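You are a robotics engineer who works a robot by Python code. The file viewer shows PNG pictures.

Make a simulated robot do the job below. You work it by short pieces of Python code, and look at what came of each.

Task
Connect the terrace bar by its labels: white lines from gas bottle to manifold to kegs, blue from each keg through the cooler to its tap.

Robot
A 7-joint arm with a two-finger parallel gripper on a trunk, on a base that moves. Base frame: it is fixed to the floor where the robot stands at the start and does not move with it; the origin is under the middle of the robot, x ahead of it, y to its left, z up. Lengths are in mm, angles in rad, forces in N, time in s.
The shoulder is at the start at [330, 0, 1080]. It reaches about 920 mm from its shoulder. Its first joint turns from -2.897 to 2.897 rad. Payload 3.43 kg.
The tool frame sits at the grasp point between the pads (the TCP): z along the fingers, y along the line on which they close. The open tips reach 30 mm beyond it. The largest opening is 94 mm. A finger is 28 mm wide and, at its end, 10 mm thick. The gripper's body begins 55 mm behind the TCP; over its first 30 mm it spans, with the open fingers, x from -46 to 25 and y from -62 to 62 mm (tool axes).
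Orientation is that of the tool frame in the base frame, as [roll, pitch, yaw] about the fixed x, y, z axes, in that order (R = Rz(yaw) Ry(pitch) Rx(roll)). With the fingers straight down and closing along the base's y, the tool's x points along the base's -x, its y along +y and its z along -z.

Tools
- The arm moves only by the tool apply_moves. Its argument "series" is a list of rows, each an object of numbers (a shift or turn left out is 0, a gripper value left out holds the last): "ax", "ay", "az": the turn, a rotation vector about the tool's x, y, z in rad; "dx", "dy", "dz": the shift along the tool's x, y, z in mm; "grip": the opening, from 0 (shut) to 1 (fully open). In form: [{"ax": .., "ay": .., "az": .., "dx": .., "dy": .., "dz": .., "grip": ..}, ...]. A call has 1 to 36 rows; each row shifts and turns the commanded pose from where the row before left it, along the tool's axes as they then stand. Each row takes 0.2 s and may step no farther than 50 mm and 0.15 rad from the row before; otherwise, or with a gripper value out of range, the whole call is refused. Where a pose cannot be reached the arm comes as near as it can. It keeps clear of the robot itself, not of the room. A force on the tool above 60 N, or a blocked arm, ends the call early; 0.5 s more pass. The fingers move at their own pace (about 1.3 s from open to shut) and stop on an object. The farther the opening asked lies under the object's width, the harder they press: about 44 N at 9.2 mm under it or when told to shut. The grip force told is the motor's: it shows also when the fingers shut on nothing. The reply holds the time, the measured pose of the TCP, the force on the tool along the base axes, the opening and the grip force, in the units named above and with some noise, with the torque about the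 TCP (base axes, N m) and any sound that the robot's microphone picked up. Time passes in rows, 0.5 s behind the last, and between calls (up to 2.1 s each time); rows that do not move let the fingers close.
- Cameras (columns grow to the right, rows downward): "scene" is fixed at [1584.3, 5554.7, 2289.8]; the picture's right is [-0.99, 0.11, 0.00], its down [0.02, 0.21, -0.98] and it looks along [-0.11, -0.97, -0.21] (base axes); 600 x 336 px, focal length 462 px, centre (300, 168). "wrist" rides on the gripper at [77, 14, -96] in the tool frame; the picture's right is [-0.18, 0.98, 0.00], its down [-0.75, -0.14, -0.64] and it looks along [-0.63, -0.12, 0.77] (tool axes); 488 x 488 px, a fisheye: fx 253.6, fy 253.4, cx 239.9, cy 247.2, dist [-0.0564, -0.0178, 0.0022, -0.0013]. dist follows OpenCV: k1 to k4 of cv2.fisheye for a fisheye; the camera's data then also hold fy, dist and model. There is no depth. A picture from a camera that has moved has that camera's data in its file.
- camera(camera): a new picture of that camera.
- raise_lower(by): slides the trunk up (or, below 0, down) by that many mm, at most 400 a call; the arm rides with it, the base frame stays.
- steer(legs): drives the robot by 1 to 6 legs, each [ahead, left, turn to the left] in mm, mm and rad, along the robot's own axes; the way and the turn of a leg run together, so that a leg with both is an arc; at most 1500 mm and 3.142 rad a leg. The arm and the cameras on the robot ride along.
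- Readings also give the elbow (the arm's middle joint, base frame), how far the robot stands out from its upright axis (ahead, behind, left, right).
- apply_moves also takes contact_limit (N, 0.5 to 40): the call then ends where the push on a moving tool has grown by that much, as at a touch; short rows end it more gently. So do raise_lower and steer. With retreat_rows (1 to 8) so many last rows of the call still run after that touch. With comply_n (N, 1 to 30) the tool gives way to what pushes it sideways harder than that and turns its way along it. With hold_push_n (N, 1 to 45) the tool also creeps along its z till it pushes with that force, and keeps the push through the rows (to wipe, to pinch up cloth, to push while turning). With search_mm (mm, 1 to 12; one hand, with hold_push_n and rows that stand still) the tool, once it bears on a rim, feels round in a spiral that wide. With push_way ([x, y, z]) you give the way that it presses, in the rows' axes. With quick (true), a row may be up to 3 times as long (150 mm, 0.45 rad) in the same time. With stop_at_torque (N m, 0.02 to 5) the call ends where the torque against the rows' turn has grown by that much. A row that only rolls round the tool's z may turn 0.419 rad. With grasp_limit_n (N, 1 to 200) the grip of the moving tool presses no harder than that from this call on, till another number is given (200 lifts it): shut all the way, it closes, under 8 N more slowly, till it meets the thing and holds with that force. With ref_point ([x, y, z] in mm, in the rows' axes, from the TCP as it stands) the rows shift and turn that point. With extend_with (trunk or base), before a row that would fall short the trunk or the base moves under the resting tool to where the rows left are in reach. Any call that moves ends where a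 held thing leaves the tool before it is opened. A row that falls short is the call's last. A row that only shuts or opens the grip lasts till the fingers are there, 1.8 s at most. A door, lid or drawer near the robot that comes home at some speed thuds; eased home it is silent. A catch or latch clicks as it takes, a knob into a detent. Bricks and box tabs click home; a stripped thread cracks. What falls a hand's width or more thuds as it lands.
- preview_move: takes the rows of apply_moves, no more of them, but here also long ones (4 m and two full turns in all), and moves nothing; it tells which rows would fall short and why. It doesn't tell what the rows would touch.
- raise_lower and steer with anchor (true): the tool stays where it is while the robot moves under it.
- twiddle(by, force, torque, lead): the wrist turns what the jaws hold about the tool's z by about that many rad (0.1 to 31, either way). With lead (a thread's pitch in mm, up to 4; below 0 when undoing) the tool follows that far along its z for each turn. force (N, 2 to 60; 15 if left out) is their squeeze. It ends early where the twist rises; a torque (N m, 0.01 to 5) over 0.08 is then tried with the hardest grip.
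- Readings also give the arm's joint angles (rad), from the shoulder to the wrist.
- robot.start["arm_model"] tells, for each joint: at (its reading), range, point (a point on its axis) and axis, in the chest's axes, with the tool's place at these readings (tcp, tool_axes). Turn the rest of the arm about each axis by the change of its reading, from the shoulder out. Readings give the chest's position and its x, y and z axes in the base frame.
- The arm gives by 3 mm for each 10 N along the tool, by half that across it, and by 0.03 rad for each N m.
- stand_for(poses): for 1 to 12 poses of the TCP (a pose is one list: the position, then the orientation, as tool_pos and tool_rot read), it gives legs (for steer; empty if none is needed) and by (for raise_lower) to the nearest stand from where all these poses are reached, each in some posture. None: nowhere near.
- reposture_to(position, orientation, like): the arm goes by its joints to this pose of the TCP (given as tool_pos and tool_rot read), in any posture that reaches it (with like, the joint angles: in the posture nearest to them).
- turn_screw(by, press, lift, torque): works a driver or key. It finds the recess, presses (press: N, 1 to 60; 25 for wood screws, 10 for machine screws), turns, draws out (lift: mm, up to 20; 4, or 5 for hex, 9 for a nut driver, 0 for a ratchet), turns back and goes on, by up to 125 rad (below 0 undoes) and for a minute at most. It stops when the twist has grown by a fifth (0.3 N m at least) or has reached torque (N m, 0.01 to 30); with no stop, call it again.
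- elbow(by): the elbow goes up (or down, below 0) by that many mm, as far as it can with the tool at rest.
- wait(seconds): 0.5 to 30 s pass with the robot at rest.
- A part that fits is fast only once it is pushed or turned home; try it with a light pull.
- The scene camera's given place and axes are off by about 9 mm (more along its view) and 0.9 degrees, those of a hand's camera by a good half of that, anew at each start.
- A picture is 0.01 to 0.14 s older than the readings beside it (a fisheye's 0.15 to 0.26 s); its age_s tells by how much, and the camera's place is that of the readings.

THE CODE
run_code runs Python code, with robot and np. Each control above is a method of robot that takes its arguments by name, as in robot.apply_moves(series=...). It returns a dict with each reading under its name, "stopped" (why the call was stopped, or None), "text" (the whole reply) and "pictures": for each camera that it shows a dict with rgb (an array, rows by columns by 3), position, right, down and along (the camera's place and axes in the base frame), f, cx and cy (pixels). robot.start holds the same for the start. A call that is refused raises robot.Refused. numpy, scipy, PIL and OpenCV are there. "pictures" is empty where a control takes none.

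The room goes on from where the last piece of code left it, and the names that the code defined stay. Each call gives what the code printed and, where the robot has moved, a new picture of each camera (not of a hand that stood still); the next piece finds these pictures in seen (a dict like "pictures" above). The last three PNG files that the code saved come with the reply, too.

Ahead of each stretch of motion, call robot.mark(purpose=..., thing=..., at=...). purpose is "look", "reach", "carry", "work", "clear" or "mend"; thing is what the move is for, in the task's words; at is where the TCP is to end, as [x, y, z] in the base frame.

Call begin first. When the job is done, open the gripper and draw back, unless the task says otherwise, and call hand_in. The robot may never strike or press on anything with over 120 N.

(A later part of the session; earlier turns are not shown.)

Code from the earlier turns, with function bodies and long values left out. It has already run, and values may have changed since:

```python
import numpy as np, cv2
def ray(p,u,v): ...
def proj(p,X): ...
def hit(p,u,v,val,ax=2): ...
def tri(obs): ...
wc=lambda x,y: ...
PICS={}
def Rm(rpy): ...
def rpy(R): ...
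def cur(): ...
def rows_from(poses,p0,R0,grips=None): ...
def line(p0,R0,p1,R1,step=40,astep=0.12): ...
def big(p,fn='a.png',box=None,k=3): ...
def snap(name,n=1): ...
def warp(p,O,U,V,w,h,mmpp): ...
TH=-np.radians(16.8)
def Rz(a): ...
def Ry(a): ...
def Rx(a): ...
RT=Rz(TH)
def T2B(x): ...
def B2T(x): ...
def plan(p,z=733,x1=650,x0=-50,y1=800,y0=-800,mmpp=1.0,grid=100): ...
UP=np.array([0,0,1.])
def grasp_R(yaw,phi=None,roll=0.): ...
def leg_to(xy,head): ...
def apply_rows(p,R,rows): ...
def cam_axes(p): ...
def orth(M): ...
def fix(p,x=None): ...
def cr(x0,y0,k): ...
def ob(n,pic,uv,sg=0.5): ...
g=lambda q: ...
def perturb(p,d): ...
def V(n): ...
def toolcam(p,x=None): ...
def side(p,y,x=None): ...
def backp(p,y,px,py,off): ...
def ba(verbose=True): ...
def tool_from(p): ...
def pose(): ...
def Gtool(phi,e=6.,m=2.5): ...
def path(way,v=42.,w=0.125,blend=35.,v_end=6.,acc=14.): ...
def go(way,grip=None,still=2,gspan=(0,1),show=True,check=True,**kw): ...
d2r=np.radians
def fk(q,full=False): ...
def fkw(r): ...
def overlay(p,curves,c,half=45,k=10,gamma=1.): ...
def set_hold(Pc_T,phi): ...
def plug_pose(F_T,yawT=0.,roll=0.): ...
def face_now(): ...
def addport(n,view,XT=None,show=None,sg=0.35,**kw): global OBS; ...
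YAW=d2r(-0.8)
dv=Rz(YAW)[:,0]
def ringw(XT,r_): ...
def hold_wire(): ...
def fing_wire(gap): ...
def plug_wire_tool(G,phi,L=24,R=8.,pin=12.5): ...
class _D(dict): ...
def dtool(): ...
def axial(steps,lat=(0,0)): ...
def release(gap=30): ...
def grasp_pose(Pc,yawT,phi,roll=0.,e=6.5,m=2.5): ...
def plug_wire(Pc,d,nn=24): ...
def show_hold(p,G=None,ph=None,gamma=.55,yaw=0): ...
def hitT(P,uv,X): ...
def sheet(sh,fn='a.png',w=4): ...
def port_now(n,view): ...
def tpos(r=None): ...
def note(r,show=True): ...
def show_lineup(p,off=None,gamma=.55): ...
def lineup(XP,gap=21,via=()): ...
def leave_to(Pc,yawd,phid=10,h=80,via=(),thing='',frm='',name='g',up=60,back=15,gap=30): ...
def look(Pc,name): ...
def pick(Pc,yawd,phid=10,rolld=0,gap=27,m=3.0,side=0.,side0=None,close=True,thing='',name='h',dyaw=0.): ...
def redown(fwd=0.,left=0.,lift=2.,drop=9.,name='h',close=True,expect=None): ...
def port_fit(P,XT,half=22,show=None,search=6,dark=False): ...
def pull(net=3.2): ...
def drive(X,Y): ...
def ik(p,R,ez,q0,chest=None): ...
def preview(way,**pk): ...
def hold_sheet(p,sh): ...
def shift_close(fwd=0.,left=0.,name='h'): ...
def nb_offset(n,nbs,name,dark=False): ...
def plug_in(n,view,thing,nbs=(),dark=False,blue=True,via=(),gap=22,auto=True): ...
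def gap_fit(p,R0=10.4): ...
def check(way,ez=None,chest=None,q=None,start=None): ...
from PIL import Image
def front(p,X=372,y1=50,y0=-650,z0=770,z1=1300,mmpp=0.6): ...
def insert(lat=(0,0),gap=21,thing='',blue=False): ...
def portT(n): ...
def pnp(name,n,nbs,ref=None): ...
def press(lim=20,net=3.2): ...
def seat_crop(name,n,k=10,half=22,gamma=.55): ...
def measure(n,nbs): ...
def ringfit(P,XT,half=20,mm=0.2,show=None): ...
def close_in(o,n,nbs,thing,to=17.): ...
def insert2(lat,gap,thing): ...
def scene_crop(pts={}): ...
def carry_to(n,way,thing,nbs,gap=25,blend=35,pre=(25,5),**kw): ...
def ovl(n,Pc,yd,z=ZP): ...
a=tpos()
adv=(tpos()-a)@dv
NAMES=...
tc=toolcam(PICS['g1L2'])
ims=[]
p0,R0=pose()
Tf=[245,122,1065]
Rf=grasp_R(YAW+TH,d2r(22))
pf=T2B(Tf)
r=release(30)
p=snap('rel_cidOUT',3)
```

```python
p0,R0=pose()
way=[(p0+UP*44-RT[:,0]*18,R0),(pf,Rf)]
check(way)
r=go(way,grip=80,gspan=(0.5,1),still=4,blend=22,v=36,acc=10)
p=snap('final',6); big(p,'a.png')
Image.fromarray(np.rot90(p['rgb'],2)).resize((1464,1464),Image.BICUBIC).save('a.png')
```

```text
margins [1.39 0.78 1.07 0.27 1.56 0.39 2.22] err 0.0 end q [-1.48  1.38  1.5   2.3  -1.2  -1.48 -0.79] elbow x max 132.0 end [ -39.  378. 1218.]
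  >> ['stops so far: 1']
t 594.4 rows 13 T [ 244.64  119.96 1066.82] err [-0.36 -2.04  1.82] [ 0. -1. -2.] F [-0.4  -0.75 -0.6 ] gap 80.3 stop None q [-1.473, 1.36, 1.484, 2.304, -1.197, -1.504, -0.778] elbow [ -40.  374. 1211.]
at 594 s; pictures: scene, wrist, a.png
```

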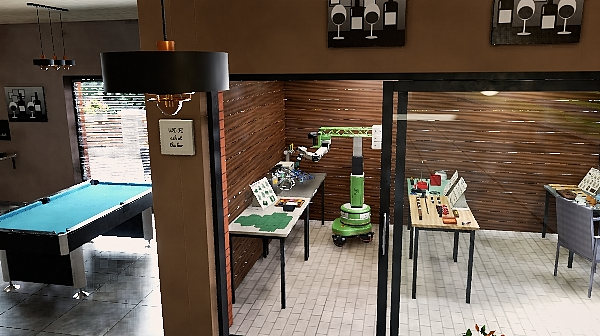

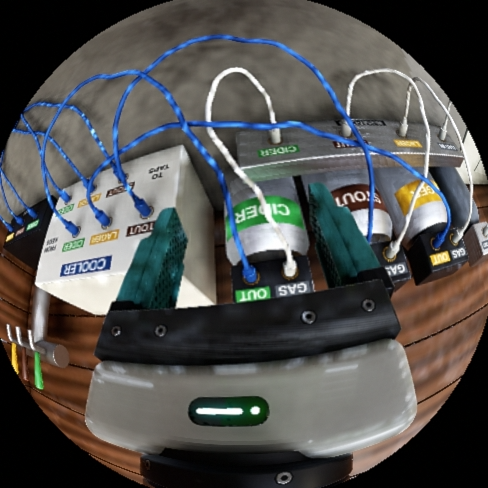

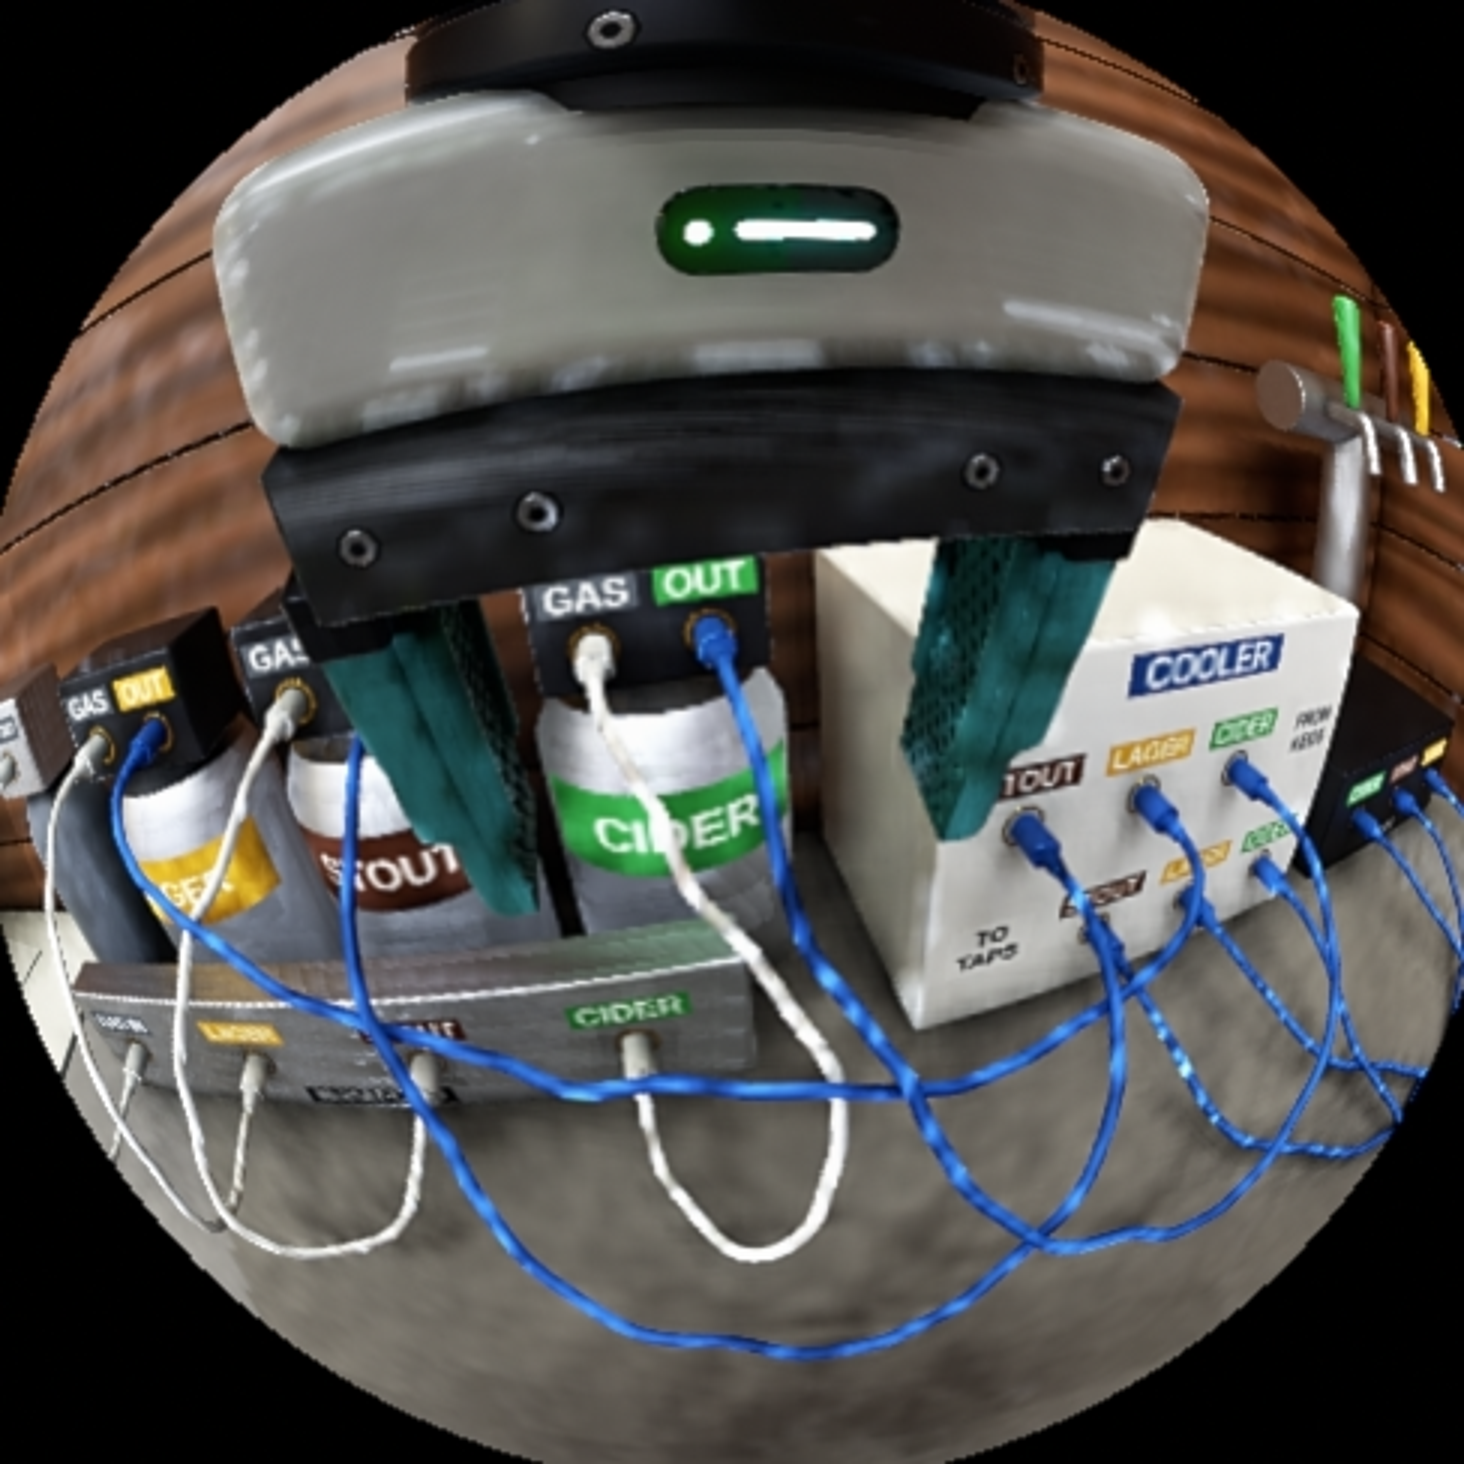

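```python
def crop2(name,n,half=16,k=9):
    P=fix(PICS[name]); X=portT(n); left=np.array([-dv[1],dv[0],0]); t=np.linspace(0,2*np.pi,40)
    circ=lambda back,r:np.array([T2B(X-dv*back+left*r*np.cos(a)+UP*r*np.sin(a)) for a in t])
    c=proj(P,T2B(X-dv*12)).ravel()
    im=overlay(P,[circ(0,11.5),circ(24.5,8.1)],(int(c[0]),int(c[1])),half=half,k=k,gamma=.6)
    im=np.ascontiguousarray(np.rot90(im,2)); cv2.putText(im,n,(5,20),0,0.7,(255,255,0),2); return im
ims=[crop2('final',n) if n!='stoOUT' else crop2('rel_cidOUT',n,half=24,k=6) for n in NAMES]
Image.fromarray(np.vstack([np.hstack(ims[i:i+5]) for i in range(0,20,5)])).save('a.png')
ims=[crop2('i_ctCID',n,half=20,k=9) for n in ('tCID','tSTO','tLAG','cbCID')]+[crop2('i_ctCID',n,half=20,k=9) for n in ('cbLAG','cbSTO')]+[crop2('i_lagOUT',n,half=20,k=9) for n in ('bottle','mGAS')]
Image.fromarray(np.vstack([np.hstack(ims[i:i+4]) for i in range(0,8,4)])).save('b.png')
```

```text
at 594 s; pictures: a.png, b.png
```

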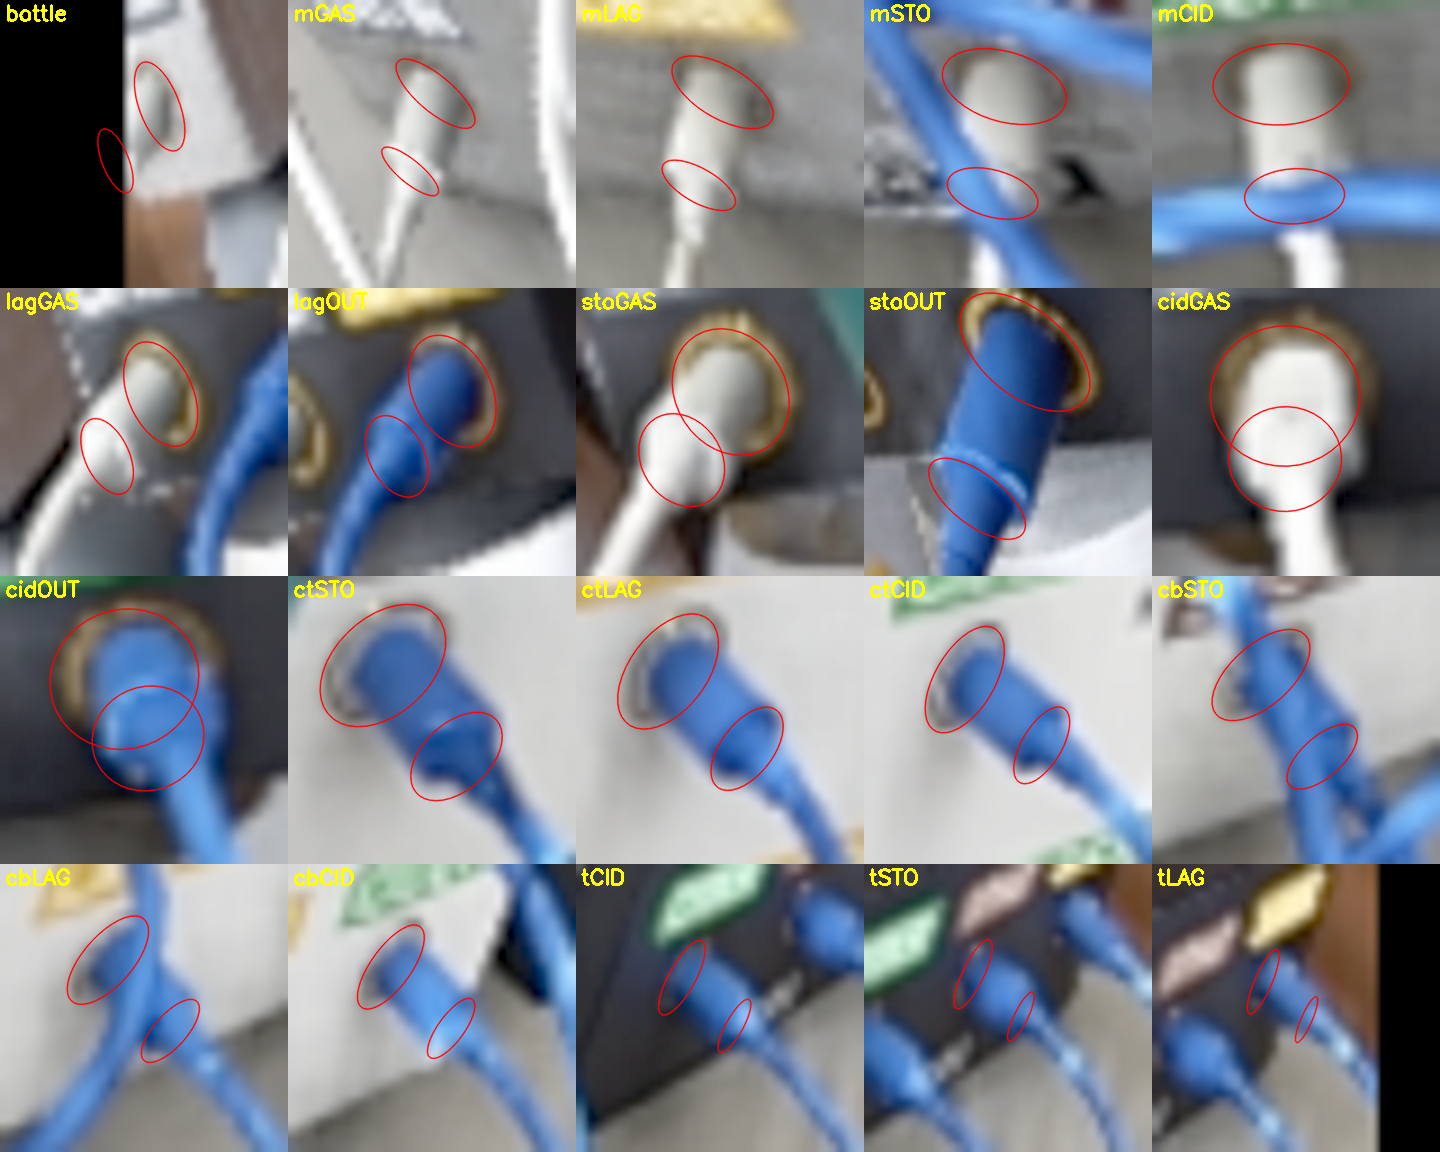

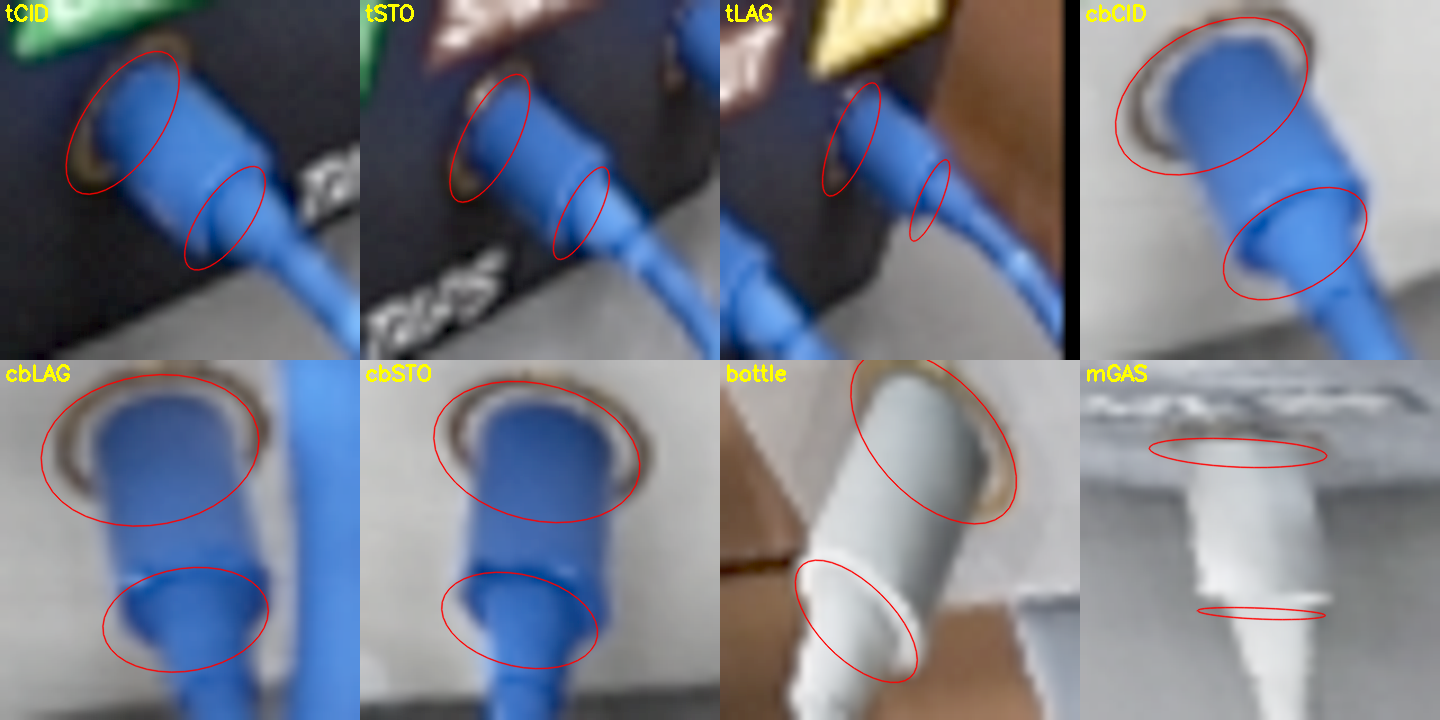

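Request:
hand_in()

```text
Handed in.
```

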